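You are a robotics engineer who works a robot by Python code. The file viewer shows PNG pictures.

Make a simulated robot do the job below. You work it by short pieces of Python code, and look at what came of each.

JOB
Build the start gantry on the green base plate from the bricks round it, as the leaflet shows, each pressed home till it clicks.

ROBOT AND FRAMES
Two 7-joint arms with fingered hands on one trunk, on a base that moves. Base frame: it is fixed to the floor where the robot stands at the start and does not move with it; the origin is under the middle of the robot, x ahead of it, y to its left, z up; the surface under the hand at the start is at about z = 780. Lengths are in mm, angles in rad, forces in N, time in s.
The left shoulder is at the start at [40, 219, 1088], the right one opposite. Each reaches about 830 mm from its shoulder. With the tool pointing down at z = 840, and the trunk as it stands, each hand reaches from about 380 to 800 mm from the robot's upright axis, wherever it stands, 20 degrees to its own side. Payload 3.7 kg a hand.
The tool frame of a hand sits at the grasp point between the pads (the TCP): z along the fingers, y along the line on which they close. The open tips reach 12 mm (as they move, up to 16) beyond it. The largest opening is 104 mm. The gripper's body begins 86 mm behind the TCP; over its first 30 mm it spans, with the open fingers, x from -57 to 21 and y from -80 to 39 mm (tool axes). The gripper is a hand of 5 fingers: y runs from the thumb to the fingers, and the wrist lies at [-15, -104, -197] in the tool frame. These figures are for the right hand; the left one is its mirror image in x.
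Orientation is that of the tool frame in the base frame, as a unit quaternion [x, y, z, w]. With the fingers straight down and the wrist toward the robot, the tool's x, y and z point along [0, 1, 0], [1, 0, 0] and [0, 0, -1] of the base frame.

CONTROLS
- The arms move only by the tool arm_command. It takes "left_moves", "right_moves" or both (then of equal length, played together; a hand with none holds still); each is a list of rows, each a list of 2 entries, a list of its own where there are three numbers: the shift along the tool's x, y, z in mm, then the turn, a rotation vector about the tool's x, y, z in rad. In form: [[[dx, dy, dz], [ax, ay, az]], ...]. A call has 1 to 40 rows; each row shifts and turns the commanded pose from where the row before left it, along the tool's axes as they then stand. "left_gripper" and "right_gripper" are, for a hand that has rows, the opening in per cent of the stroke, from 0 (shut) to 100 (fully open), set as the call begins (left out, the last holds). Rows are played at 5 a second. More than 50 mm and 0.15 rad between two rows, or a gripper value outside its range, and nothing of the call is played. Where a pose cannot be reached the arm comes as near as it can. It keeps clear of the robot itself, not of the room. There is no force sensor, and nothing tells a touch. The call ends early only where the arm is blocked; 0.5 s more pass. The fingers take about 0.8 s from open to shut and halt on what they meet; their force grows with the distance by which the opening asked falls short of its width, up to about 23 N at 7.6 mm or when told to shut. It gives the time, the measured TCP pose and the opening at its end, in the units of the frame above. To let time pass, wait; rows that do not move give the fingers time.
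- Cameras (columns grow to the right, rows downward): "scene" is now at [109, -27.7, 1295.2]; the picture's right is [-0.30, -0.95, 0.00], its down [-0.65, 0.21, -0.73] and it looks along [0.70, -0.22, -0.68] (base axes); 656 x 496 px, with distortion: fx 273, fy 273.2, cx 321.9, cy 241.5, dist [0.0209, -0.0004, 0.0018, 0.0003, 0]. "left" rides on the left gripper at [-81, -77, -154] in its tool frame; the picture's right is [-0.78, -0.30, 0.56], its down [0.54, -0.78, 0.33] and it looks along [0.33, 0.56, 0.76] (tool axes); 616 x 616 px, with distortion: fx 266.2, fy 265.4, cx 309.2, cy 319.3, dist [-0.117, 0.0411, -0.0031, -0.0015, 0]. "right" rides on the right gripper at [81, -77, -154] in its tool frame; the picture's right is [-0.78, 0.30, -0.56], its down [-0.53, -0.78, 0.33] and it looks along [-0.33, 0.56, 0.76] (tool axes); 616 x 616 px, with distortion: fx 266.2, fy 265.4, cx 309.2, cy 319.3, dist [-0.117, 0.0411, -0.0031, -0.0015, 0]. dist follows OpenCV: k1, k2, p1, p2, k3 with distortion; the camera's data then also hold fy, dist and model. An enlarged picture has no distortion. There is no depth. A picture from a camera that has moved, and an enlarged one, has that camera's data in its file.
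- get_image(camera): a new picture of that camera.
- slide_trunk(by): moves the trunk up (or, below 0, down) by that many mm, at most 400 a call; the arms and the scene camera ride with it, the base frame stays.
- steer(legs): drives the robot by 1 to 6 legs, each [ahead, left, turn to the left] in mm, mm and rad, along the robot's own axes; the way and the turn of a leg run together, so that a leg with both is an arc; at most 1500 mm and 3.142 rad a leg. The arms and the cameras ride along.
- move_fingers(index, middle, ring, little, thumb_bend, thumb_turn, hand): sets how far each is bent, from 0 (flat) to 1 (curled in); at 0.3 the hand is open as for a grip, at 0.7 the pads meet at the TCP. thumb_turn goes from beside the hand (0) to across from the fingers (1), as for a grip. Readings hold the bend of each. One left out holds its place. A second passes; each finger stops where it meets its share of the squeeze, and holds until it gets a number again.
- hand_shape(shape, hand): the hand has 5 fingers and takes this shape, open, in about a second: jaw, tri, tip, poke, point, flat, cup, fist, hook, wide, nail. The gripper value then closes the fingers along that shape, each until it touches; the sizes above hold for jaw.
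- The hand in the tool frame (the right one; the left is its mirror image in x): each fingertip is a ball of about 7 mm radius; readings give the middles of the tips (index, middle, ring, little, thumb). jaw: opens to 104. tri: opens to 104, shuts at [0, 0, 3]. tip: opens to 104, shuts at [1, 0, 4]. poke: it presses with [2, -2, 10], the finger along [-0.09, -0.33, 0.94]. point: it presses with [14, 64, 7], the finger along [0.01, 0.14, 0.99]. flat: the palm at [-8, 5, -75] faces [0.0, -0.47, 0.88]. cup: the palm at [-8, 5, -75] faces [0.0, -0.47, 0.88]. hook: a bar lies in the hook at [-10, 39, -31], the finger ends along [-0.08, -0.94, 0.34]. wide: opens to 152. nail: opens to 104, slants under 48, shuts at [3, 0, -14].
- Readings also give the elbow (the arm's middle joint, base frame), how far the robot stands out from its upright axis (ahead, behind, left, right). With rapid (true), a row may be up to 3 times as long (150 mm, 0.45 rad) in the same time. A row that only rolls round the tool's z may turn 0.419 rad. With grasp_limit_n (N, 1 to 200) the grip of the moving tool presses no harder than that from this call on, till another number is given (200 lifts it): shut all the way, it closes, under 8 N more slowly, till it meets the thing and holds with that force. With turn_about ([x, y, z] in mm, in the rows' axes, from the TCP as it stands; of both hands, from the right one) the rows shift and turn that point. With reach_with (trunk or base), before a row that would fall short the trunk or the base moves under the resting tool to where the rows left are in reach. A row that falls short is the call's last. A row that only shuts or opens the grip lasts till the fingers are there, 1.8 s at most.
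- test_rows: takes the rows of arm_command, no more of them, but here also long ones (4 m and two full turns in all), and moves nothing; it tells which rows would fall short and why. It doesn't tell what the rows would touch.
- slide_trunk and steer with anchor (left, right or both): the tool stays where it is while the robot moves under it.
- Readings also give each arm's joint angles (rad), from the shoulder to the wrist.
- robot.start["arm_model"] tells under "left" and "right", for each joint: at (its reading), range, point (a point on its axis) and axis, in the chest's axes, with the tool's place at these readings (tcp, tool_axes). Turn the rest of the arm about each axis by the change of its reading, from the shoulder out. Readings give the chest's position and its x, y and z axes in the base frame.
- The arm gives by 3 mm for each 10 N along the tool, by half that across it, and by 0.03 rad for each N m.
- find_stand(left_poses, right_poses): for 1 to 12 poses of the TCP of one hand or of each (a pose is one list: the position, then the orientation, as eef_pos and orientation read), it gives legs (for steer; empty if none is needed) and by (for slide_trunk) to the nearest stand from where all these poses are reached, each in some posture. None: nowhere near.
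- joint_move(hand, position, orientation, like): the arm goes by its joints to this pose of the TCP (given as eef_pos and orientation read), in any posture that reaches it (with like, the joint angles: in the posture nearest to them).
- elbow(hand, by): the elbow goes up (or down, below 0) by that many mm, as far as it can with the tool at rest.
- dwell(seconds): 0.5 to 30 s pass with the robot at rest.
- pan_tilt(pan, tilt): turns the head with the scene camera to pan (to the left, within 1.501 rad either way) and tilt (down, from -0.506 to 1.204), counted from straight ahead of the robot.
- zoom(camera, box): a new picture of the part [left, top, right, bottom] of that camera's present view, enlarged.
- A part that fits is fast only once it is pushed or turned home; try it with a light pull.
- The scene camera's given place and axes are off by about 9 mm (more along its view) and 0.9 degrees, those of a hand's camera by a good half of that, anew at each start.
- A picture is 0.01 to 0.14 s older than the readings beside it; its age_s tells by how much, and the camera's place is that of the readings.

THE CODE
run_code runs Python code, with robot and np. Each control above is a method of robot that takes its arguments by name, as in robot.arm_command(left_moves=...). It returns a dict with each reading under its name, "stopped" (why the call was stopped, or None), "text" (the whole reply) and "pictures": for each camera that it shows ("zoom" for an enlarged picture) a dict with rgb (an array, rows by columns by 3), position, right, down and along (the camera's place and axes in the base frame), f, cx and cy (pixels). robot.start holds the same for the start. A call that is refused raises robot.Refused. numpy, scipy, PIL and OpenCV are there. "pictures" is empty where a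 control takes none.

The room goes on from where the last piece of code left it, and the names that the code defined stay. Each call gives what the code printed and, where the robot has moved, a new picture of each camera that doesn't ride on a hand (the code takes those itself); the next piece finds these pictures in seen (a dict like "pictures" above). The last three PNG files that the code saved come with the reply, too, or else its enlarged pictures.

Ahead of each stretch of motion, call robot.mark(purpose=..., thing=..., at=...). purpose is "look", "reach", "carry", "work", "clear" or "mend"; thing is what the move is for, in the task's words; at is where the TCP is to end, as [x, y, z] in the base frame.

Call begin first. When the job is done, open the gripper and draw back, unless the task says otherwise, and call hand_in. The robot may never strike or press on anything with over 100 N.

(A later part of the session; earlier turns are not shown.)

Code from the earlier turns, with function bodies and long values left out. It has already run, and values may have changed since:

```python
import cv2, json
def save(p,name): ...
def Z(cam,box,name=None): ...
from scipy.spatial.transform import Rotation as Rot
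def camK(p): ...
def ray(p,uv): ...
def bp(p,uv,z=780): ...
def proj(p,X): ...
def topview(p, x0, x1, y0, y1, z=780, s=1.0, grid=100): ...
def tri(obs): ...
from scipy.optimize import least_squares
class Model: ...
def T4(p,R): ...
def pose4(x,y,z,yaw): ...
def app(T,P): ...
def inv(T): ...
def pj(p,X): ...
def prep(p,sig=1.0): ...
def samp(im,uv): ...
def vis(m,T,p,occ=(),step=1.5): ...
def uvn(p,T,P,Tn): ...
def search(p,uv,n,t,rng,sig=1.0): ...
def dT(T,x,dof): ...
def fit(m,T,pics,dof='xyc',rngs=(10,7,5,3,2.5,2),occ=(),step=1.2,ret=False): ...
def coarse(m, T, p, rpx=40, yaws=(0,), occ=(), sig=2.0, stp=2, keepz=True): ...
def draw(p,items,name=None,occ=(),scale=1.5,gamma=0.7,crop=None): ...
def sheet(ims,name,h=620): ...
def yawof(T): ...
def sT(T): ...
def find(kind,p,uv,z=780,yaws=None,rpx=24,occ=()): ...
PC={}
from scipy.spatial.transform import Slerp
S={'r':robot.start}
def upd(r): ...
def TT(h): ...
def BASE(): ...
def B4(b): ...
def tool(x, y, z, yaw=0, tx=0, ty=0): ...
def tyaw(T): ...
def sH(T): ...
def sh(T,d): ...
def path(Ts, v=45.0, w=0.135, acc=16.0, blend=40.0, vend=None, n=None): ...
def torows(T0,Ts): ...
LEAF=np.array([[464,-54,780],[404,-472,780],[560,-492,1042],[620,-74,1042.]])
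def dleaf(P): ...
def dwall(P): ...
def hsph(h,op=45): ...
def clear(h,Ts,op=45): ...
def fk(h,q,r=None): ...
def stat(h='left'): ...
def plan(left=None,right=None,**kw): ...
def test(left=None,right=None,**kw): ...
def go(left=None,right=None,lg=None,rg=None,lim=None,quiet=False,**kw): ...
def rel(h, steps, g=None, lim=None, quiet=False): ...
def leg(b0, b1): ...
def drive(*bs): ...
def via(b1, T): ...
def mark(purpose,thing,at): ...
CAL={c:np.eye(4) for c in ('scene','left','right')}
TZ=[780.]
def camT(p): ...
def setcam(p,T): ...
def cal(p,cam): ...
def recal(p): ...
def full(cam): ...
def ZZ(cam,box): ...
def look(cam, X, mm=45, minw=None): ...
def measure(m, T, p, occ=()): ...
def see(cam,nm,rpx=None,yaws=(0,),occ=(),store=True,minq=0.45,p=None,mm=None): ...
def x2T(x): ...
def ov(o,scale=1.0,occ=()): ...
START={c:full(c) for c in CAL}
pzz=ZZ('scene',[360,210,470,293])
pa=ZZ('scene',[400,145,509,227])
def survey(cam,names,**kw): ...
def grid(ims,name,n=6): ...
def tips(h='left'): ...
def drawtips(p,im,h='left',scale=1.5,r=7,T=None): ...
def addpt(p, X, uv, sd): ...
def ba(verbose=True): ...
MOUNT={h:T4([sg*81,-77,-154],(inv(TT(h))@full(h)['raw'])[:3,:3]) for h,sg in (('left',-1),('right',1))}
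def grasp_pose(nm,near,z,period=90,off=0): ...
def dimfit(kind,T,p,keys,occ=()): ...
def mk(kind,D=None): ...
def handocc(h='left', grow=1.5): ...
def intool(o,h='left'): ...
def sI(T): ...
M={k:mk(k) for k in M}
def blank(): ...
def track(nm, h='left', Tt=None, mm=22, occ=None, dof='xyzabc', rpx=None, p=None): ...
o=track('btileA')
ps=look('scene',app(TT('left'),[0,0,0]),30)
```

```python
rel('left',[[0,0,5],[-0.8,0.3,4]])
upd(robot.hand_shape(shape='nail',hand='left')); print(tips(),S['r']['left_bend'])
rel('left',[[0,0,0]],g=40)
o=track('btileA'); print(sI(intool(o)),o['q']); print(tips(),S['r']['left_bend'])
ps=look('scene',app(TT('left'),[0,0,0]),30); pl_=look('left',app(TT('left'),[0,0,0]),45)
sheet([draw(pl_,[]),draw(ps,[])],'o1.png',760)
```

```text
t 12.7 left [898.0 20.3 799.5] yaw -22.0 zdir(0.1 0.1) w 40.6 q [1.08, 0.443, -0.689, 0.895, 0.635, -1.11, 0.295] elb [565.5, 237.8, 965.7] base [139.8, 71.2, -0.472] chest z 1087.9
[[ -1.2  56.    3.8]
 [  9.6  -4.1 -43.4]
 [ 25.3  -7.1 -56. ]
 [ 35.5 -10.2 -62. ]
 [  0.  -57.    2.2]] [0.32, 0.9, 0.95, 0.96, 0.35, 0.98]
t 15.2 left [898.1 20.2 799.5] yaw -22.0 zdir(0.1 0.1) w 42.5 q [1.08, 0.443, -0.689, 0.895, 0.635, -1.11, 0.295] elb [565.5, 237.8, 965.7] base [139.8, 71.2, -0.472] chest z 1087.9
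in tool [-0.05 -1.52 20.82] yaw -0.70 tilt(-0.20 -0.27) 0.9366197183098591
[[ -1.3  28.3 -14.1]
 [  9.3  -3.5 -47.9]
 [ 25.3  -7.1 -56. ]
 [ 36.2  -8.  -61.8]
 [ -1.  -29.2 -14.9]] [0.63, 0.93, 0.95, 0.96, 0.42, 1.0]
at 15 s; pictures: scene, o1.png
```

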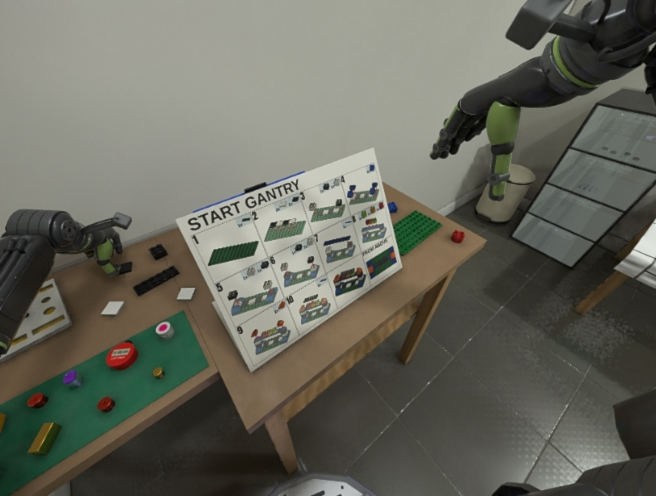

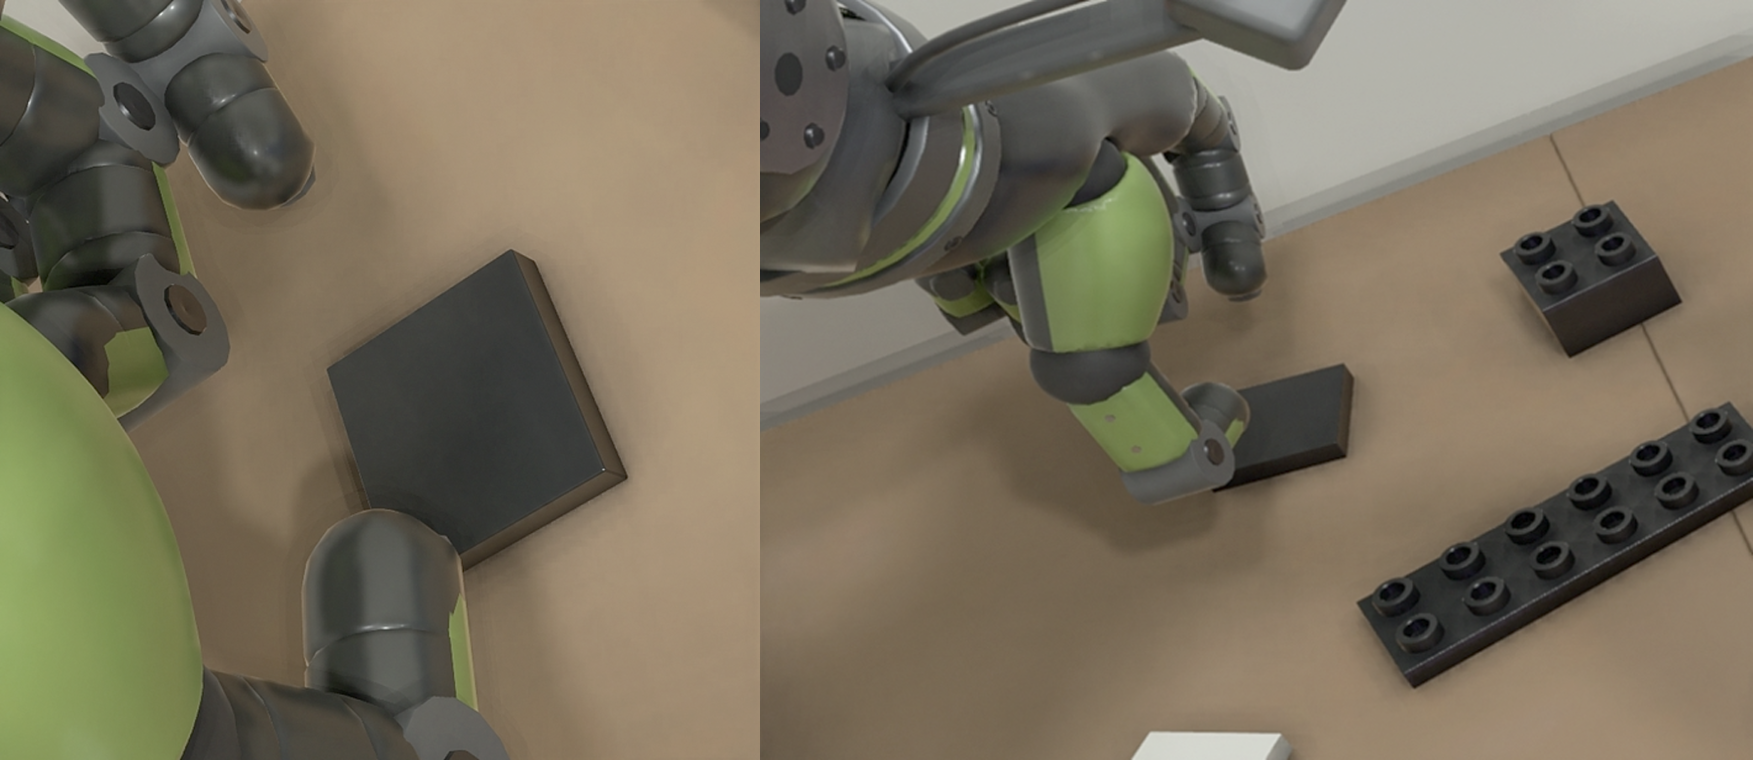

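```python
def trel(h,steps,**kw):
    R=TT(h)[:3,:3]; return rel(h,[np.r_[R@np.array(s[:3],float),R@np.array(s[3:],float)] if len(s)>3 else R@np.array(s,float) for s in steps],**kw)
trel('left',[[0.8,-1.0,10],[0.2,-0.2,9],[0,0,5],[0,0,2.5]])
o=track('btileA'); print(sI(intool(o)),o['q']); print(tips(),S['r']['left_bend'])
ps=look('scene',app(TT('left'),[0,0,-10]),30)
sheet([ov(o,1.5),draw(ps,[])],'o1.png',620)
```

```text
t 16.3 left [898.1 21.7 773.5] yaw -22.0 zdir(0.2 -0.0) w 42.5 q [1.045, 0.433, -0.689, 0.866, 0.625, -1.054, 0.29] elb [558.1, 238.9, 955.0] base [139.8, 71.2, -0.472] chest z 1087.9
in tool [-0.69 0.10 -4.67] yaw -0.59 tilt(-0.34 -0.48) 0.902926810375118
[[ -1.3  28.3 -14.1]
 [  9.3  -3.5 -47.9]
 [ 25.3  -7.1 -56. ]
 [ 37.   -8.8 -61.3]
 [ -1.  -29.2 -14.9]] [0.63, 0.93, 0.95, 0.96, 0.42, 1.0]
at 16 s; pictures: scene, o1.png
```

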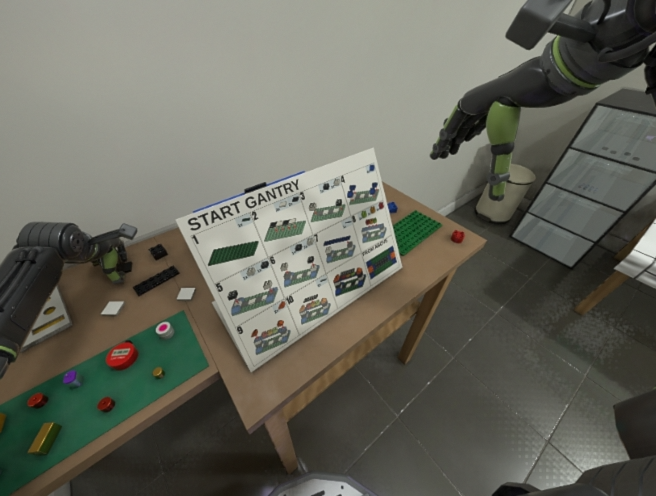

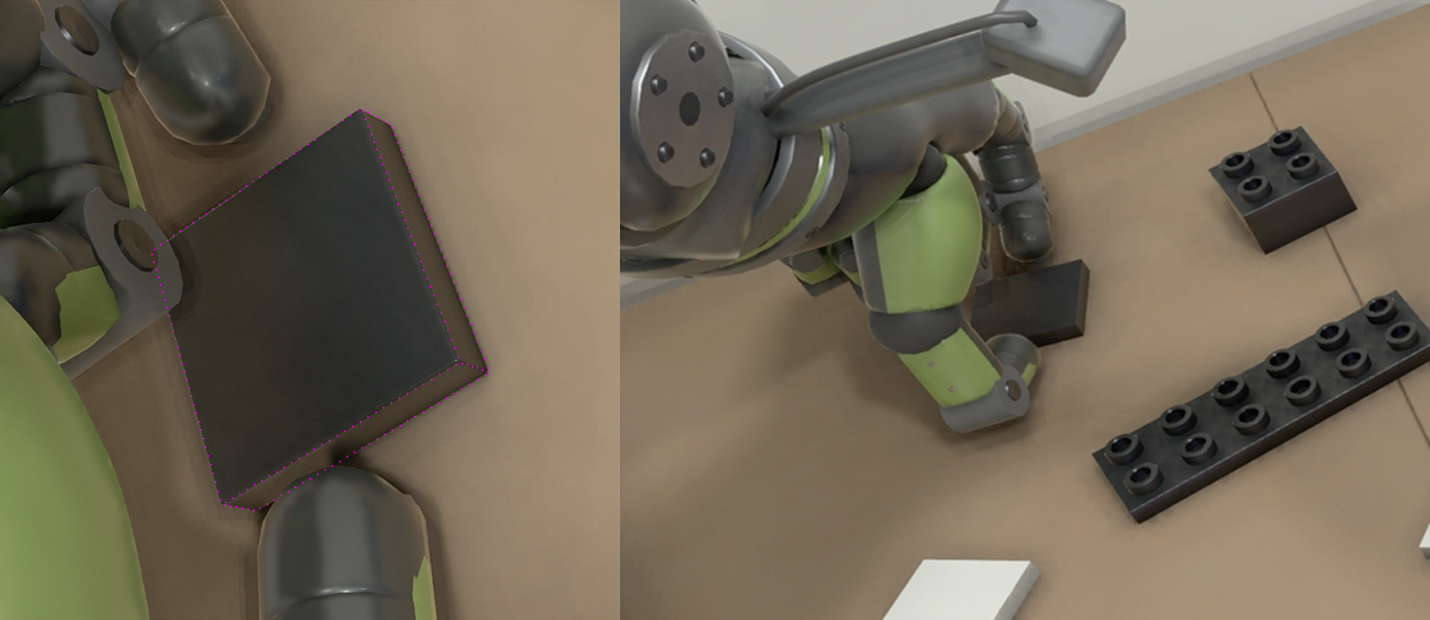

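```python
rel('left',[[0,0,0]],g=0,lim=5)
o=track('btileA'); print(sI(intool(o)),o['q']); print(tips(),S['r']['left_bend'])
ps=look('scene',app(TT('left'),[0,0,-10]),30)
sheet([ov(o,1.5),draw(ps,[])],'o1.png',620)
```

```text
t 17.8 left [897.5 21.1 775.0] yaw -22.0 zdir(0.1 0.1) w 26.4 q [1.047, 0.435, -0.689, 0.866, 0.627, -1.056, 0.288] elb [560.7, 240.2, 955.9] base [139.8, 71.2, -0.472] chest z 1087.9
in tool [-0.80 0.01 -4.10] yaw -0.18 tilt(-0.35 -0.98) 0.8952380952380953
[[ -1.7  20.6 -13.6]
 [  9.4  -4.3 -51.8]
 [ 24.5  -7.3 -60.7]
 [ 35.6  -7.4 -66.1]
 [ -1.4 -21.7 -14.7]] [0.71, 0.96, 0.98, 1.0, 0.5, 1.0]
at 18 s; pictures: scene, o1.png
```

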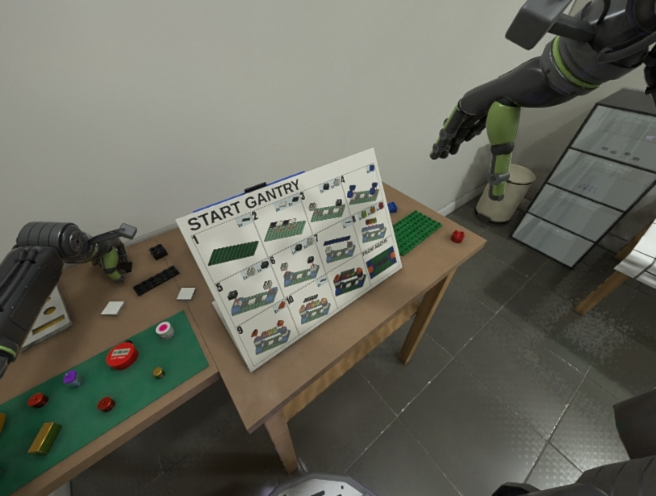

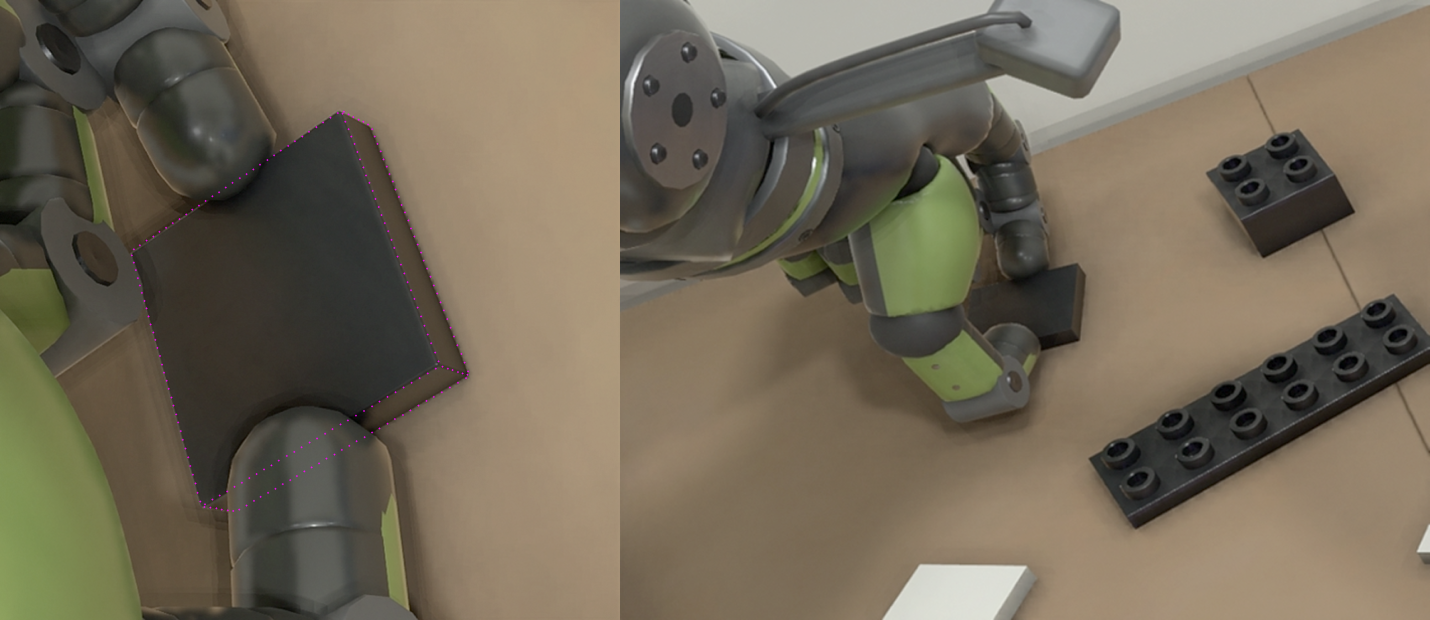

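```python
mark('carry','black tile',[474,-565,800])
rel('left',[[0,0,4],[0,0,8],[0,0,8]])
G=intool(o)
o=track('btileA',Tt=G,rpx=60); print(sI(intool(o)),o['q']); print(tips(),S['r']['left_bend'])
ps=look('scene',app(TT('left'),[0,0,-5]),30)
sheet([ov(o,1.5),draw(ps,[])],'o1.png',620)
```

```text
t 18.9 left [896.9 21.7 794.5] yaw -22.0 zdir(0.1 0.1) w 26.1 q [1.068, 0.443, -0.682, 0.895, 0.628, -1.101, 0.291] elb [561.7, 241.7, 961.8] base [139.8, 71.2, -0.472] chest z 1087.8
in tool [0.36 -0.72 -3.15] yaw -0.54 tilt(-0.23 -0.73) 0.5041843825127721
[[ -1.7  20.6 -13.6]
 [  9.3  -3.  -57.8]
 [ 24.2  -5.8 -63.8]
 [ 37.2  -5.6 -69.2]
 [ -1.4 -21.7 -14.7]] [0.71, 1.0, 1.0, 1.0, 0.5, 1.0]
at 19 s; pictures: scene, o1.png
```

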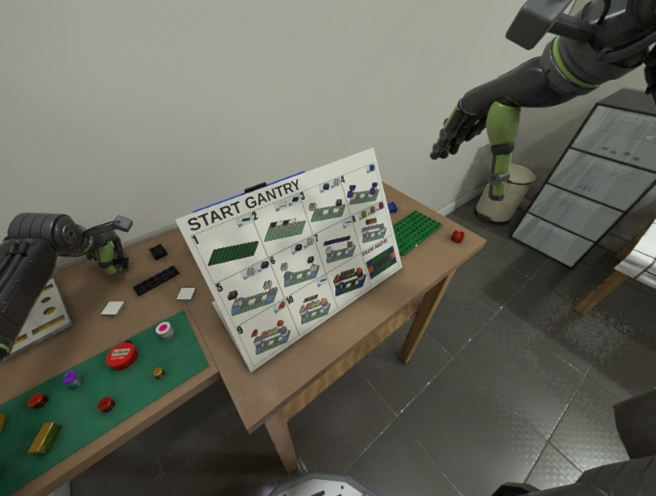

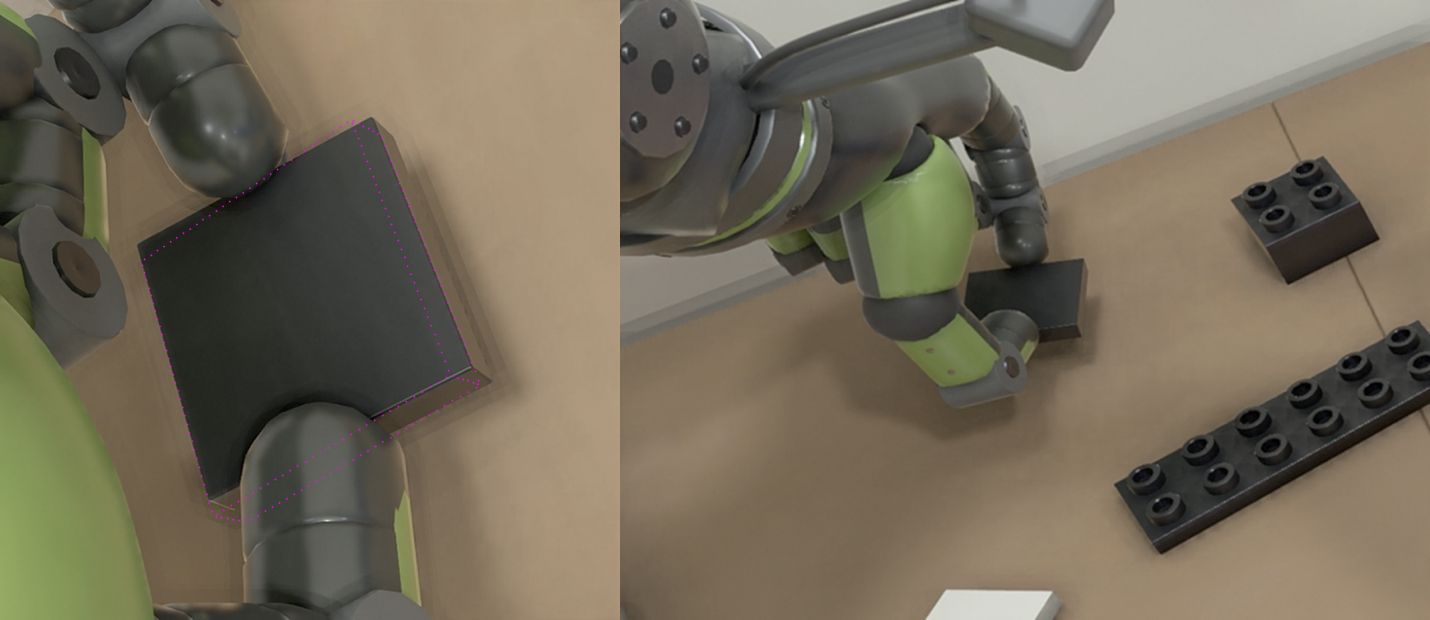

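```python
def held(nm,Tt,h='left',tilts=(0,),piv=None,mm=22,p=None,extra=()):
    k=PC[nm][0]; m=M[k]; pc=full(h); W=camT(pc)@inv(MOUNT[h]@CAL[h]); occ=[handocc(h)]+list(extra)
    ext={'p12':(96,16),'p6':(48,16)}.get(k,(8,8))
    if p is None: p=look(h,app(W@Tt,[[a*ext[0],b*ext[1],m.h/2] for a in(-1,1) for b in(-1,1)]),mm)
    piv=app(Tt,[0,0,m.h/2]) if piv is None else np.array(piv); best=None
    for a in tilts:
        R=Rot.from_euler('y',a,degrees=True).as_matrix(); T=W@T4(piv-R@piv,R)@Tt
        T,s=coarse(m,T,p,20,(0,),occ); T,q=fit(m,T,[p],'xyzabc',occ=occ,rngs=(10,8,6,4,3))
        if best is None or q>best[0]: best=(q,T)
    o=measure(m,best[1],p,occ); o['nm']=nm; o['p']=p; return o
o=held('btileA',G,tilts=(-20,-10,0,10,20)); print(sI(intool(o)),o['q']); G1=intool(o)
sheet([ov(o,1.5),draw(ps,[(M['tile'],o['T'])])],'o1.png',620)
```

```text
in tool [-0.17 -0.14 -3.27] yaw -0.84 tilt(-10.44 -0.20) 0.9235967972345819
at 19 s; pictures: o1.png
```

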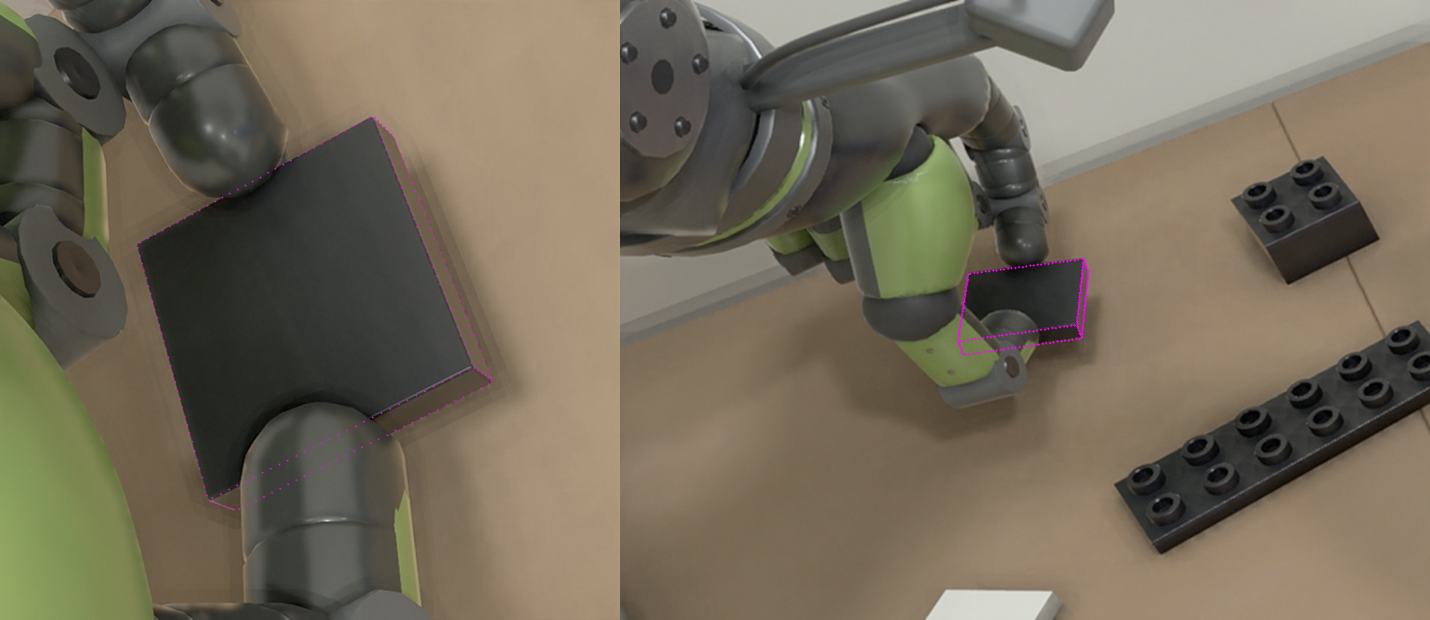

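```python
upd(robot.dwell(seconds=2.0))
o=held('btileA',G1,tilts=(-6,0,6)); print(sI(intool(o)),o['q'],S['r']['left_gripper_width']); G2=intool(o); blank()
```

```text
in tool [-0.26 -0.26 -3.39] yaw -0.85 tilt(-10.42 -0.17) 0.9002284422891893 26.1
at 21 s; pictures: scene, n.png
```

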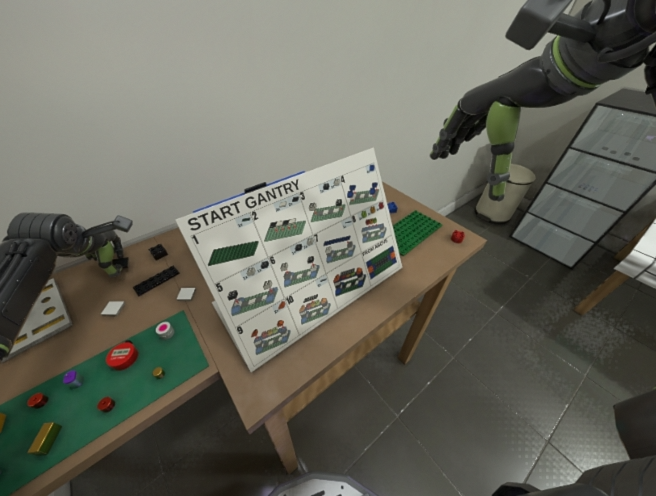

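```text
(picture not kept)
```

```python
lib=r'''
def ik(h,Tc,q0,zpref=None):
    # rough posture for the tool pose Tc (chest frame), nearest to q0
    rg=np.array(robot.start['arm_model'][h]['range'])
    def f(q):
        E,pts=fk(h,q); r=np.r_[E[:3,3]-Tc[:3,3],200*Rot.from_matrix(E[:3,:3]@Tc[:3,:3].T).as_rotvec(),3*(q-q0)]
        return r
    s=least_squares(f,np.clip(q0,rg[:,0]+.02,rg[:,1]-.02),bounds=(rg[:,0]+.01,rg[:,1]-.01)); return s.x,np.linalg.norm(s.fun[:6])
def chest(b=None,z=None):
    b=BASE() if b is None else [b[0],b[1],np.radians(b[2])]; return pose4(b[0],b[1],z or S['r']['chest position'][2],b[2])
def armsph(h,Tc,q,op=45):
    E,pts=fk(h,q); s=hsph(h,op); out=[np.c_[app(Tc,s[:,:3]),s[:,3]]]; t=np.linspace(0,1,7)[:,None]
    out.append(np.c_[pts[3]+t*(pts[5]-pts[3]),np.linspace(72,50,7)]); out.append(np.c_[pts[1]+t*(pts[3]-pts[1]),np.full(7,75)]); return np.vstack(out)
LEGS=np.array([[430,-50],[355,-700],[610,495]])
TABLE=np.array([[385,-5],[303,-742],[880,-815],[1040,488],[574,545],[515,-20]])
def dhandle(P): return np.linalg.norm(P-np.c_[np.clip(P[:,0],330,460),548-0.129*(np.clip(P[:,0],330,460)-400),np.full(len(P),1020)],axis=1)-10
def sweep(bs,Tl=None,Tr=None,b0=None):
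    # clearances on a drive; Tl, Tr: world poses of the tools as at b0
    b=BASE() if b0 is None else np.array([b0[0],b0[1],np.radians(b0[2])]); C=pose4(b[0],b[1],S['r']['chest position'][2],b[2]); sp={}
    for h,T in (('left',Tl),('right',Tr)):
        Tc=inv(C)@(TT(h) if T is None else T); q,e=ik(h,Tc,np.array(S['r'][h+'_joint angles'])); sp[h]=armsph(h,Tc,q,45 if h=='left' else 104)
        if e>2: print(h,'ik err',e)
    res={}
    for t in bs:
        t=np.array([t[0],t[1],np.radians(t[2])]); L=np.array(leg(b,t))
        for u in np.linspace(0,1,25):
            th=L[2]*u; V=np.eye(2) if abs(th)<1e-6 else np.array([[np.sin(th),-(1-np.cos(th))],[1-np.cos(th),np.sin(th)]])/th
            Bc=pose4(b[0],b[1],C[2,3],b[2])@pose4(*(V@L[:2]*u),0,th)
            def put(k,v): res[k]=min(res.get(k,(1e9,)),(round(float(v)),tuple(int(a) for a in Bc[:2,3])))
            for h,s in sp.items():
                W=app(Bc,s[:,:3]); put(h+' leaf',(dleaf(W)-s[:,3]).min()); put(h+' wall',(dwall(W)-s[:,3]).min()); put(h+' handle',(dhandle(W)-s[:,3]).min())
            put('legs',np.linalg.norm(LEGS-Bc[:2,3],axis=1).min()-22-262); put('table',-cv2.pointPolygonTest(TABLE.astype(np.float32),tuple(float(a) for a in Bc[:2,3]),True))
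        b=t
    print({k:v for k,v in res.items() if v[0]<260})
def back(b1,T):
    # where the hand will be at b1, if it is at T now
    return B4([b1[0],b1[1],np.radians(b1[2])])@inv(B4(BASE()))@T
def cell(u,v,z,Tb=None,yaw=0):
    # u: studs from the left end to the part's middle, v: from the front edge; z over the plate's top
    Tb=PC['base'][1] if Tb is None else Tb; return Tb@pose4(96-16*u,48-16*v,6.4+z,np.radians(yaw))
'''
open('lib6.py','w').write(lib); exec(lib)
print(sT(PC['base'][1]), sT(cell(3,3,0)), sT(cell(1,1,0)))
Tt=cell(3,3,4.5,yaw=90)@inv(G2); print(sH(Tt))
for b2 in [(60,-930,25),(80,-960,35),(20,-880,20)]:
    Tc=inv(chest(b2))@Tt; q,e=ik('left',Tc,np.array(S['r']['left_joint angles'])); print(b2,Tc[:3,3],q,e,app(chest(b2),fk('left',q)[1][[3,5]]))
b2=(70,-940,30)
Tcar=via(b2,sh(Tt,[-20,-20,200])); print(sH(Tcar))
sweep([b2],Tl=Tcar)
test(left=[sh(TT('left'),[-10,10,90]),Tcar,via(b2,Tt)])
print(clear('left',[Tt,sh(Tt,[0,0,50]),sh(Tt,[-10,-10,100]),sh(Tt,[-20,-20,200])],35))
```

```text
[474.34 -615.13 778.88] yaw 86.90 tilt(0.00 0.00) [476.94 -567.20 785.28] yaw 86.90 tilt(0.00 0.00) [446.71 -533.51 785.28] yaw 86.90 tilt(0.00 0.00)
[477.3 -567.0 786.4] yaw 86.1 zdir(10.4 -0.9)
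(60, -930, 25) [ 531.64  152.65 -301.5 ] [ 0.64  0.16 -0.63  1.7  -0.18 -1.99  1.54] 0.1043067792766472 [[ 168.31 -593.25  846.03]
 [ 419.83 -667.08  977.99]]
(80, -960, 35) [ 550.89   94.06 -301.5 ] [ 0.71  0.09 -0.72  1.59 -0.13 -1.89  1.5 ] 0.10204807568472915 [[ 156.06 -619.25  858.5 ]
 [ 419.81 -667.07  977.99]]
(20, -880, 20) [ 536.8   137.74 -301.5 ] [ 0.98  0.34 -1.12  1.61  0.35 -2.    2.07] 0.29646402099489316 [[ 193.02 -488.18  925.52]
 [ 419.82 -666.91  977.92]]
[646.7 -61.7 986.4] yaw 29.0 zdir(4.9 -9.2)
{'left leaf': (-8, (27, -166)), 'left handle': (236, (139, 71)), 'right leaf': (187, (75, -44)), 'right wall': (214, (69, -939)), 'legs': (30, (139, 71)), 'table': (257, (139, 71))}
left 16 rows leaflet -37 (row 15, part 2) wall 42
every row is in reach
left fingertips at the last pose, as now bent (base frame): [[692.0, -57.0, 801.0], [663.0, -51.0, 841.0], [653.0, -38.0, 845.0], [647.0, -26.0, 848.0], [656.0, -77.0, 802.0]]
leaflet 26 (row 1, part 11) wall 360
at 21 s; pictures: scene
```

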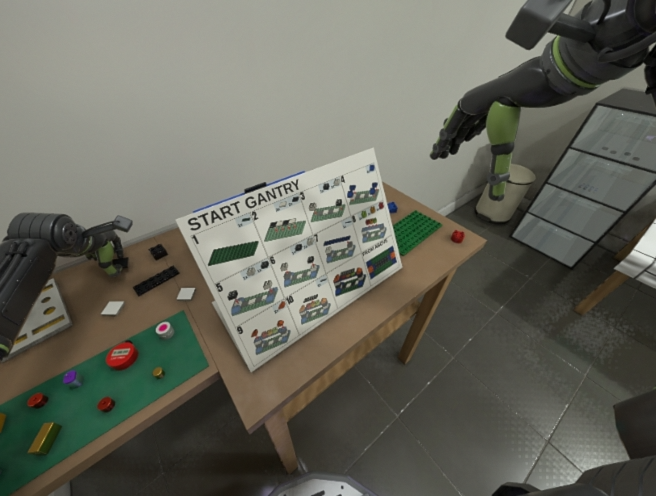

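```python
b2=(85,-955,35)
Tcar=via(b2,sh(Tt,[-25,-30,305])); print(sH(Tcar))
sweep([b2],Tl=Tcar)
def mid(T0,T1,f,d=(0,0,0)):
    R=Slerp([0,1],Rot.from_matrix([T0[:3,:3],T1[:3,:3]]))([f]).as_matrix()[0]; return T4(T0[:3,3]*(1-f)+T1[:3,3]*f+np.array(d),R)
Tm=mid(TT('left'),Tcar,0.4); Tm[:3,3]=[800,40,1010]
test(left=[sh(TT('left'),[-10,5,70]),Tm,Tcar],blend=80)
```

```text
[628.2 -85.4 1091.4] yaw 24.0 zdir(4.1 -9.6)
{'left leaf': (37, (92, -5)), 'left handle': (236, (139, 71)), 'right leaf': (186, (52, -86)), 'right wall': (197, (85, -954)), 'legs': (30, (139, 71)), 'table': (257, (139, 71))}
left 13 rows leaflet 26 (row 10, part 10) wall 43
every row is in reach
left fingertips at the last pose, as now bent (base frame): [[647.0, -75.0, 1106.0], [619.0, -67.0, 1146.0], [609.0, -53.0, 1150.0], [604.0, -41.0, 1153.0], [609.0, -92.0, 1107.0]]
at 21 s; pictures: scene
```

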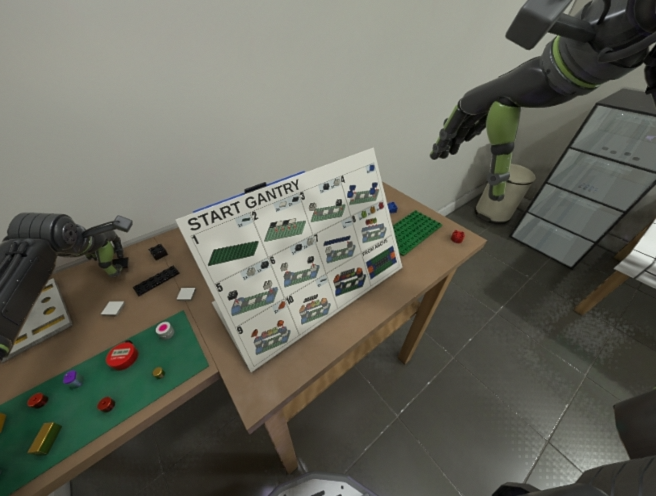

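```python
Tm[:3,3]=[790,40,1045]
mark('carry','black tile',Tt)
go(left=[sh(TT('left'),[-10,5,70]),Tm,Tcar],blend=80)
o=held('btileA',G2,tilts=(0,)); print(sI(intool(o)),o['q'])
print(S['r']['left_elbow']); sweep([b2])
save(full('left'),'l.png'); pL2=full('left')
```

```text
t 24.1 left [628.2 -83.8 1092.1] yaw 23.9 zdir(3.9 -9.6) w 26.1 q [1.986, 0.347, -1.459, 1.616, 1.314, -1.997, 2.063] elb [562.6, 204.1, 1210.6] base [139.8, 71.2, -0.472] chest z 1087.5
in tool [-0.43 -0.35 -3.36] yaw -0.77 tilt(-13.65 -0.23) 0.9739130434782609
[562.6, 204.1, 1210.6]
{'left leaf': (37, (92, -5)), 'left handle': (236, (139, 71)), 'right leaf': (186, (52, -86)), 'right wall': (197, (85, -954)), 'legs': (30, (139, 71)), 'table': (257, (139, 71))}
at 24 s; pictures: scene, l.png
```

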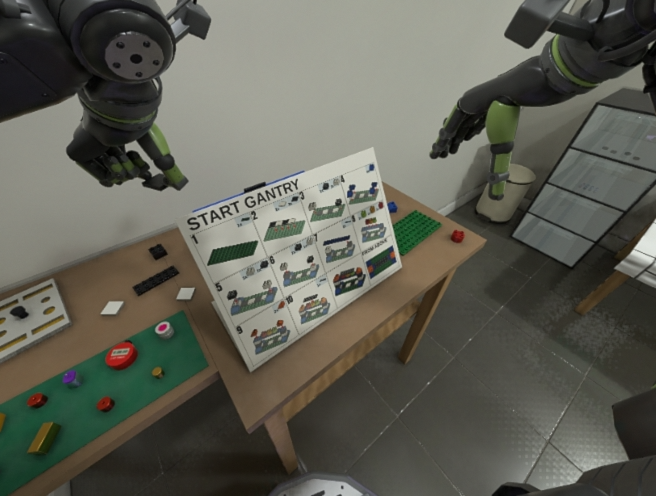

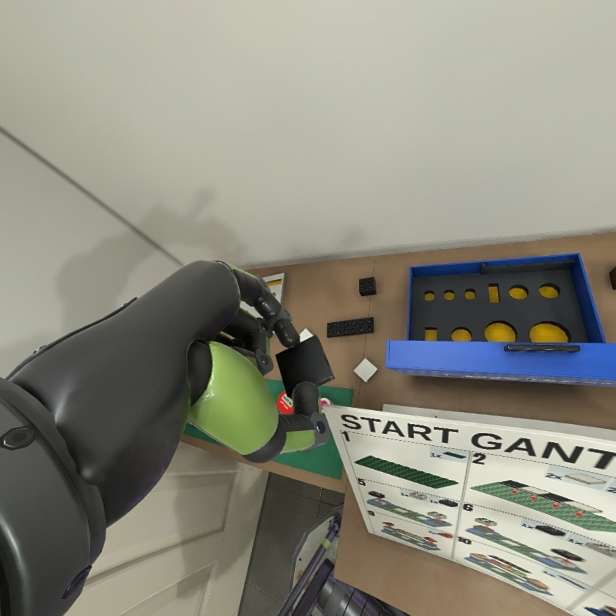

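```python
ims=survey('left',['wtileB','p6','bbrickA'])
pS2=full('scene')
drive(b2); stat('left')
o=held('btileA',intool(o),tilts=(-5,0,5)); print(sI(intool(o)),o['q']); G2=intool(o)
ims+=survey('left',['base','red'],occ=[handocc(),(M['tile'],o['T'])])+survey('scene',['base','red'])
grid(ims,'o1.png',7); ba(); print(sT(PC['base'][1]))
save(full('left'),'l.png')
```

```text
wtileB left [711.63 -53.55 781.82] yaw 45.78 tilt(-0.07 0.45) 0.89
p6 left [801.16 -21.79 779.80] yaw 91.01 tilt(-0.33 0.00) 0.89
bbrickA left [887.07 -60.82 779.60] yaw -0.39 tilt(-0.56 0.26) 0.94
base [87.7, -963.4, 0.61] t 30.6 out [550.0, 387.0, 370.0, 588.0]
t 30.6 left [453.1 -602.1 1090.7] yaw 85.7 zdir(10.4 -1.0) w 24.8 q [1.986, 0.347, -1.457, 1.62, 1.314, -1.998, 2.065] elb [167.9, -525.5, 1213.3] base [87.7, -963.4, 0.61] chest z 1086.3
in tool [-0.99 -0.70 -3.42] yaw -0.15 tilt(-11.34 2.44) 0.853448275862069
base left [473.83 -613.68 780.45] yaw 86.83 tilt(-0.39 0.15) 0.88
red left [363.58 -680.20 778.72] yaw 23.37 tilt(-0.77 0.37) 0.80
base scene [472.39 -614.82 780.52] yaw 86.94 tilt(0.04 -0.01) 0.92
red scene [362.81 -680.91 779.30] yaw 23.45 tilt(0.12 0.32) 0.87
scene [-1.91 -9.39 -3.2  -0.29  3.69 -1.41] +- [1.23 1.03 1.14 0.45 0.59 0.58]
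left [ 1.97  2.73  8.18  3.54 -1.86  1.05] +- [0.45 0.48 1.28 0.49 0.47 0.58]
right [ 2.95 -0.22 -1.38 -0.66 -0.64 -1.76] +- [2.12 2.12 2.63 1.67 1.72 1.88]
table 779.57 +- 1.19 n 52 median chi 0.72 bad []
stop noise rms [0.51 0.4  0.37 0.39 0.33 0.27] scale {'tile': np.float64(-1.7), 'brick': np.float64(-2.2), 'p6': np.float64(-0.3), 'p12': np.float64(0.0), 'base': np.float64(0.2), 'slope': np.float64(-3.6), 'round': np.float64(-2.7)}
[472.89 -613.91 779.57] yaw 86.86 tilt(0.00 0.00)
at 31 s; pictures: scene, o1.png, l.png
```

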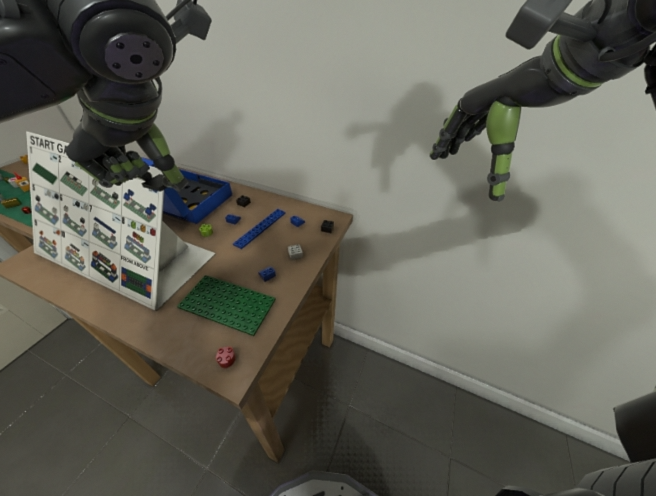

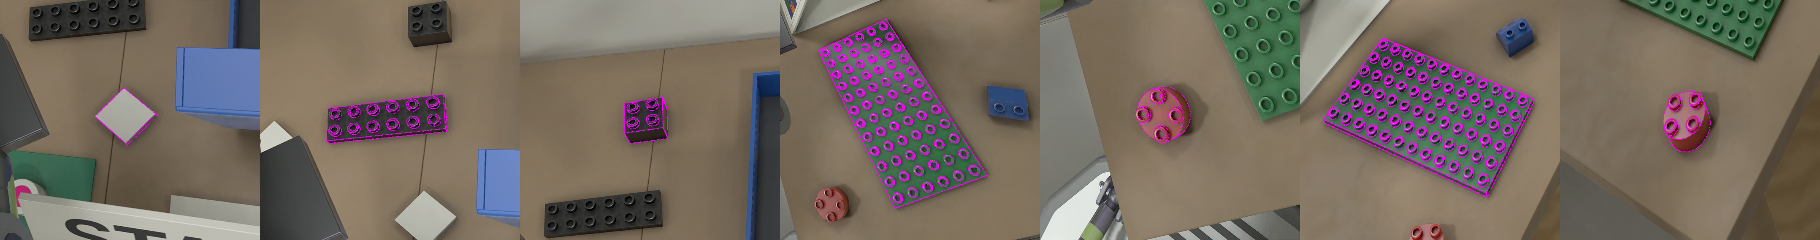

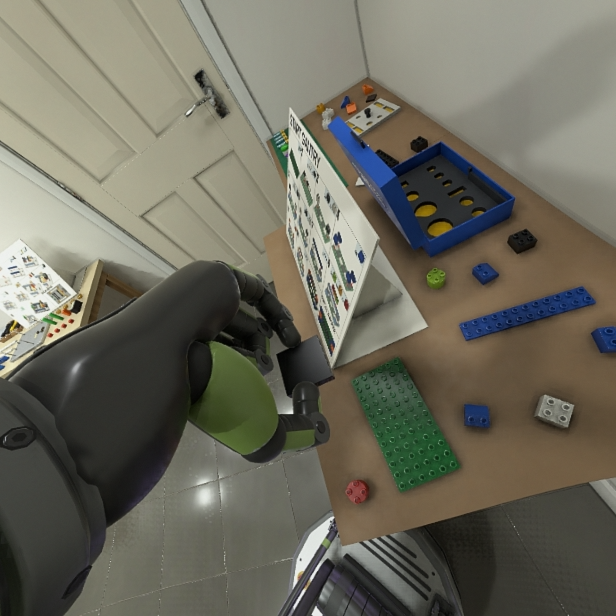

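```python
sc=full('scene'); lc=full('left'); pS3=sc; pL3=lc
new=[('green','round',(206,228)),('blueB','slope',(267,273)),('blueC','slope',(232,218)),('blueD','slope',(297,220)),('wbrickC','brick',(295,251)),('bbrickB','brick',(327,225)),('bbrickC','brick',(243,200)),('p12','p12',(259,229))]
ims=[]
for nm,k,uv in new:
    X=bp(sc,[uv],TZ[0]+M[k].h*0.7)[0]; p=look('scene',X,30 if k!='p12' else 110)
    T,q=find(k,p,pj(p,[X+[0,0,M[k].h*.3]])[0],z=TZ[0],rpx=24,yaws=np.radians(np.arange(0,180,1.5)) if k=='p12' else None); PC[nm]=(k,T); print(nm,sT(T),q)
ims=survey('scene',[n for n,_,_ in new])+survey('left',[n for n,_,_ in new])
grid(ims,'o1.png',8); ba()
for nm in PC: print(nm,sT(PC[nm][1]))
print('TR',tri([(recal(pa),(391,37)),(recal(pS2),(374,148.5)),(lc,(380,238))]),'BR',tri([(recal(pzz),(599,428)),(sc,(156,309)),(lc,(334,367))]),'TL',tri([(sc,(26,132)),(lc,(290,107)),(recal(pS2),(176.5,218.5))]))
print('foot',bp(lc,[(428,326),(336,367)],780),'case',bp(lc,[(424,258),(513,217)],780),tri([(lc,(337,118)),(recal(pL2),(388,342))]))
print('handle',tri([(lc,(186,115)),(recal(START['left']),(125,600))]))
print('rear table',bp(lc,[(100,260),(40,360)],780),bp(lc,[(140,292)],0))
```

```text
green [665.38 -429.82 779.57] yaw 16.52 tilt(0.00 0.00) 0.9327684758071686
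blueB [574.32 -662.41 779.57] yaw 54.50 tilt(0.00 0.00) 0.8874887191272102
blueC [739.76 -471.90 779.57] yaw -1.47 tilt(0.00 0.00) 0.8744184099408208
blueD [788.91 -661.03 779.57] yaw -25.83 tilt(0.00 0.00) 0.8985554226707633
wbrickC [661.37 -703.18 779.57] yaw 35.03 tilt(0.00 0.00) 0.9247897130599921
bbrickB [787.83 -754.56 779.57] yaw 0.67 tilt(0.00 0.00) 0.8419478052889499
bbrickC [827.35 -457.69 779.57] yaw 79.74 tilt(0.00 0.00) 0.8898025527852219
p12 [731.23 -567.36 779.57] yaw 164.48 tilt(0.00 0.00) 0.9289443448113944
green scene [666.26 -428.91 778.78] yaw 16.38 tilt(-0.81 -0.72) 0.94
blueB scene [573.82 -662.66 780.43] yaw 54.64 tilt(-0.51 -0.73) 0.93
blueC scene [741.82 -470.27 778.13] yaw -1.86 tilt(-1.08 -0.29) 0.87
blueD scene [790.75 -660.38 778.34] yaw -26.02 tilt(-1.16 0.20) 0.91
wbrickC scene [660.65 -703.55 780.56] yaw 34.98 tilt(-0.48 -0.11) 0.92
bbrickB scene [790.26 -754.03 777.69] yaw 0.47 tilt(-0.53 0.39) 0.84
bbrickC scene [831.49 -454.70 776.04] yaw 79.70 tilt(-0.16 -0.20) 0.87
p12 scene [731.67 -566.99 779.19] yaw 164.36 tilt(-0.18 -0.02) 0.93
green left [666.17 -430.14 780.68] yaw 16.41 tilt(-0.35 -0.54) 0.91
blueB left [575.38 -661.92 779.44] yaw 54.77 tilt(-0.50 -0.98) 0.77
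blueC left [740.70 -472.08 780.49] yaw -2.10 tilt(-0.55 -0.04) 0.96
wbrickC left [662.00 -702.94 779.93] yaw 34.97 tilt(-0.23 -0.11) 0.95
bbrickC left [828.99 -457.33 778.72] yaw 79.09 tilt(-0.13 -0.15) 0.94
p12 left [731.97 -567.17 780.14] yaw 164.40 tilt(0.05 -0.01) 0.91
scene [-1.73 -9.53 -3.11 -0.45  3.65 -1.34] +- [1.21 1.   1.11 0.42 0.58 0.57]
left [ 1.95  2.64  8.29  3.39 -1.77  1.05] +- [0.45 0.47 1.28 0.47 0.46 0.57]
right [ 2.92 -0.37 -1.59 -0.64 -0.63 -1.76] +- [2.12 2.11 2.6  1.67 1.72 1.88]
table 779.40 +- 1.19 n 66 median chi 0.75 bad []
stop noise rms [0.51 0.39 0.4  0.42 0.29 0.27] scale {'tile': np.float64(-1.4), 'brick': np.float64(-2.0), 'p6': np.float64(-0.2), 'p12': np.float64(-0.3), 'base': np.float64(0.2), 'slope': np.float64(-1.5), 'round': np.float64(-1.6)}
wbrickA [785.41 332.64 779.40] yaw 63.07 tilt(0.00 0.00)
wbrickB [818.06 395.10 779.40] yaw 19.63 tilt(0.00 0.00)
blueA [892.81 395.96 779.40] yaw 143.64 tilt(0.00 0.00)
orangeA [883.31 324.58 779.40] yaw -114.38 tilt(0.00 -0.00)
orangeB [983.09 379.30 779.40] yaw -13.57 tilt(0.00 -0.00)
yellow [821.91 471.15 779.40] yaw 84.08 tilt(0.00 0.00)
btileB [959.47 318.35 779.40] yaw 43.27 tilt(0.00 0.00)
wtileA [786.42 74.92 779.40] yaw 44.57 tilt(0.00 0.00)
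btileA [897.08 20.02 779.40] yaw 67.79 tilt(0.00 0.00)
p6 [800.59 -21.87 779.40] yaw 90.91 tilt(0.00 0.00)
wtileB [711.70 -53.11 779.40] yaw 45.81 tilt(0.00 0.00)
bbrickA [886.08 -60.98 779.40] yaw -0.41 tilt(0.00 -0.00)
base [472.94 -614.10 779.40] yaw 86.86 tilt(0.00 0.00)
red [362.77 -680.71 779.40] yaw 23.37 tilt(0.00 0.00)
green [665.42 -430.21 779.40] yaw 16.46 tilt(0.00 0.00)
blueB [574.62 -662.49 779.40] yaw 54.68 tilt(0.00 0.00)
blueC [739.97 -472.05 779.40] yaw -1.96 tilt(0.00 -0.00)
blueD [788.99 -661.09 779.40] yaw -26.00 tilt(0.00 -0.00)
wbrickC [661.48 -703.19 779.40] yaw 35.02 tilt(0.00 0.00)
bbrickB [787.93 -754.52 779.40] yaw 0.65 tilt(0.00 0.00)
bbrickC [827.07 -458.15 779.40] yaw 79.22 tilt(0.00 0.00)
p12 [731.33 -567.33 779.40] yaw 164.45 tilt(0.00 0.00)
TR (array([ 559.21, -496.55, 1043.67]), [0.7, 2.74, 2.67]) BR (array([ 411.9 , -476.36,  783.84]), [3.69, 0.46, 3.3]) TL (array([ 609.9 ,  -79.97, 1045.53]), [2.76, 2.4, 0.76])
foot [[ 601.42 -498.27  780.  ]
 [ 417.6  -475.16  780.  ]] case [[ 681.87 -368.98  780.  ]
 [ 865.46 -399.11  780.  ]] (array([ 679.22, -124.77,  996.7 ]), [0.64, 0.64])
handle (array([ 384.48,  523.47, 1024.16]), [2.98, 2.98])
rear table [[-438.41  671.92  780.  ]
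 [-767.55  240.61  780.  ]] [[-1156.09  1587.51     0.  ]]
at 31 s; pictures: none, as the robot has not moved
```

```python
LEAF[:]=[[463,-62,779],[408,-482,779],[559,-499,1044],[616,-79,1044]]
def dhandle(P): return np.linalg.norm(P-np.c_[np.clip(P[:,0],330,480),528-0.129*(np.clip(P[:,0],330,480)-400),np.full(len(P),1022)],axis=1)-12
Tt=cell(3,3,16,yaw=90)@inv(G2); print(sH(Tt))
wp=[sh(Tt,[-5,-10,90]),Tt]
test(left=wp,vend=10)
go(left=wp,vend=10)
o=held('btileA',G2,tilts=(-5,0,5)); print(sI(intool(o)),o['q']); G2=intool(o)
ob=see('left','base',occ=[handocc(),(M['tile'],o['T'])],mm=10); print(sT(ob['T']),ob['q'])
def sR(T): return 'u %.2f v %.2f z %.2f yaw %.2f tilt(%.2f %.2f)'%(96-T[0,3],48-T[1,3],T[2,3]-6.4,np.degrees(yawof(T)),np.degrees(T[0,2]),np.degrees(T[1,2]))
print(sR(inv(ob['T'])@o['T']))
ps=look('scene',o['T'][:3,3],45)
sheet([draw(o['p'],[(M['tile'],o['T']),(M['base'],ob['T'])],occ=[handocc(),(M['tile'],sh(o['T'],[0,0,-.3]))]),draw(ps,[(M['tile'],o['T'])])],'o1.png',700)
```

```text
[475.3 -565.3 798.3] yaw 86.7 zdir(11.5 1.7)
left 10 rows leaflet 29 (row 9, part 13) wall 363
every row is in reach
left fingertips at the last pose, as now bent (base frame): [[477.0, -545.0, 814.0], [455.0, -568.0, 853.0], [438.0, -570.0, 857.0], [425.0, -570.0, 859.0], [473.0, -587.0, 814.0]]
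t 32.9 left [474.5 -564.9 799.1] yaw 86.9 zdir(11.5 1.7) w 24.8 q [1.627, 0.33, -1.967, 1.663, 0.946, -1.527, 2.428] elb [191.6, -512.3, 1097.8] base [87.7, -963.4, 0.61] chest z 1083.9
in tool [-1.29 -0.99 -3.82] yaw -0.16 tilt(-12.34 3.11) 0.8849557522123894
[472.53 -613.89 780.36] yaw 86.85 tilt(-0.04 -0.08) 0.8590189137011182
u 48.11 v 47.45 z 16.30 yaw 90.21 tilt(0.85 -1.02)
at 33 s; pictures: scene, o1.png
```

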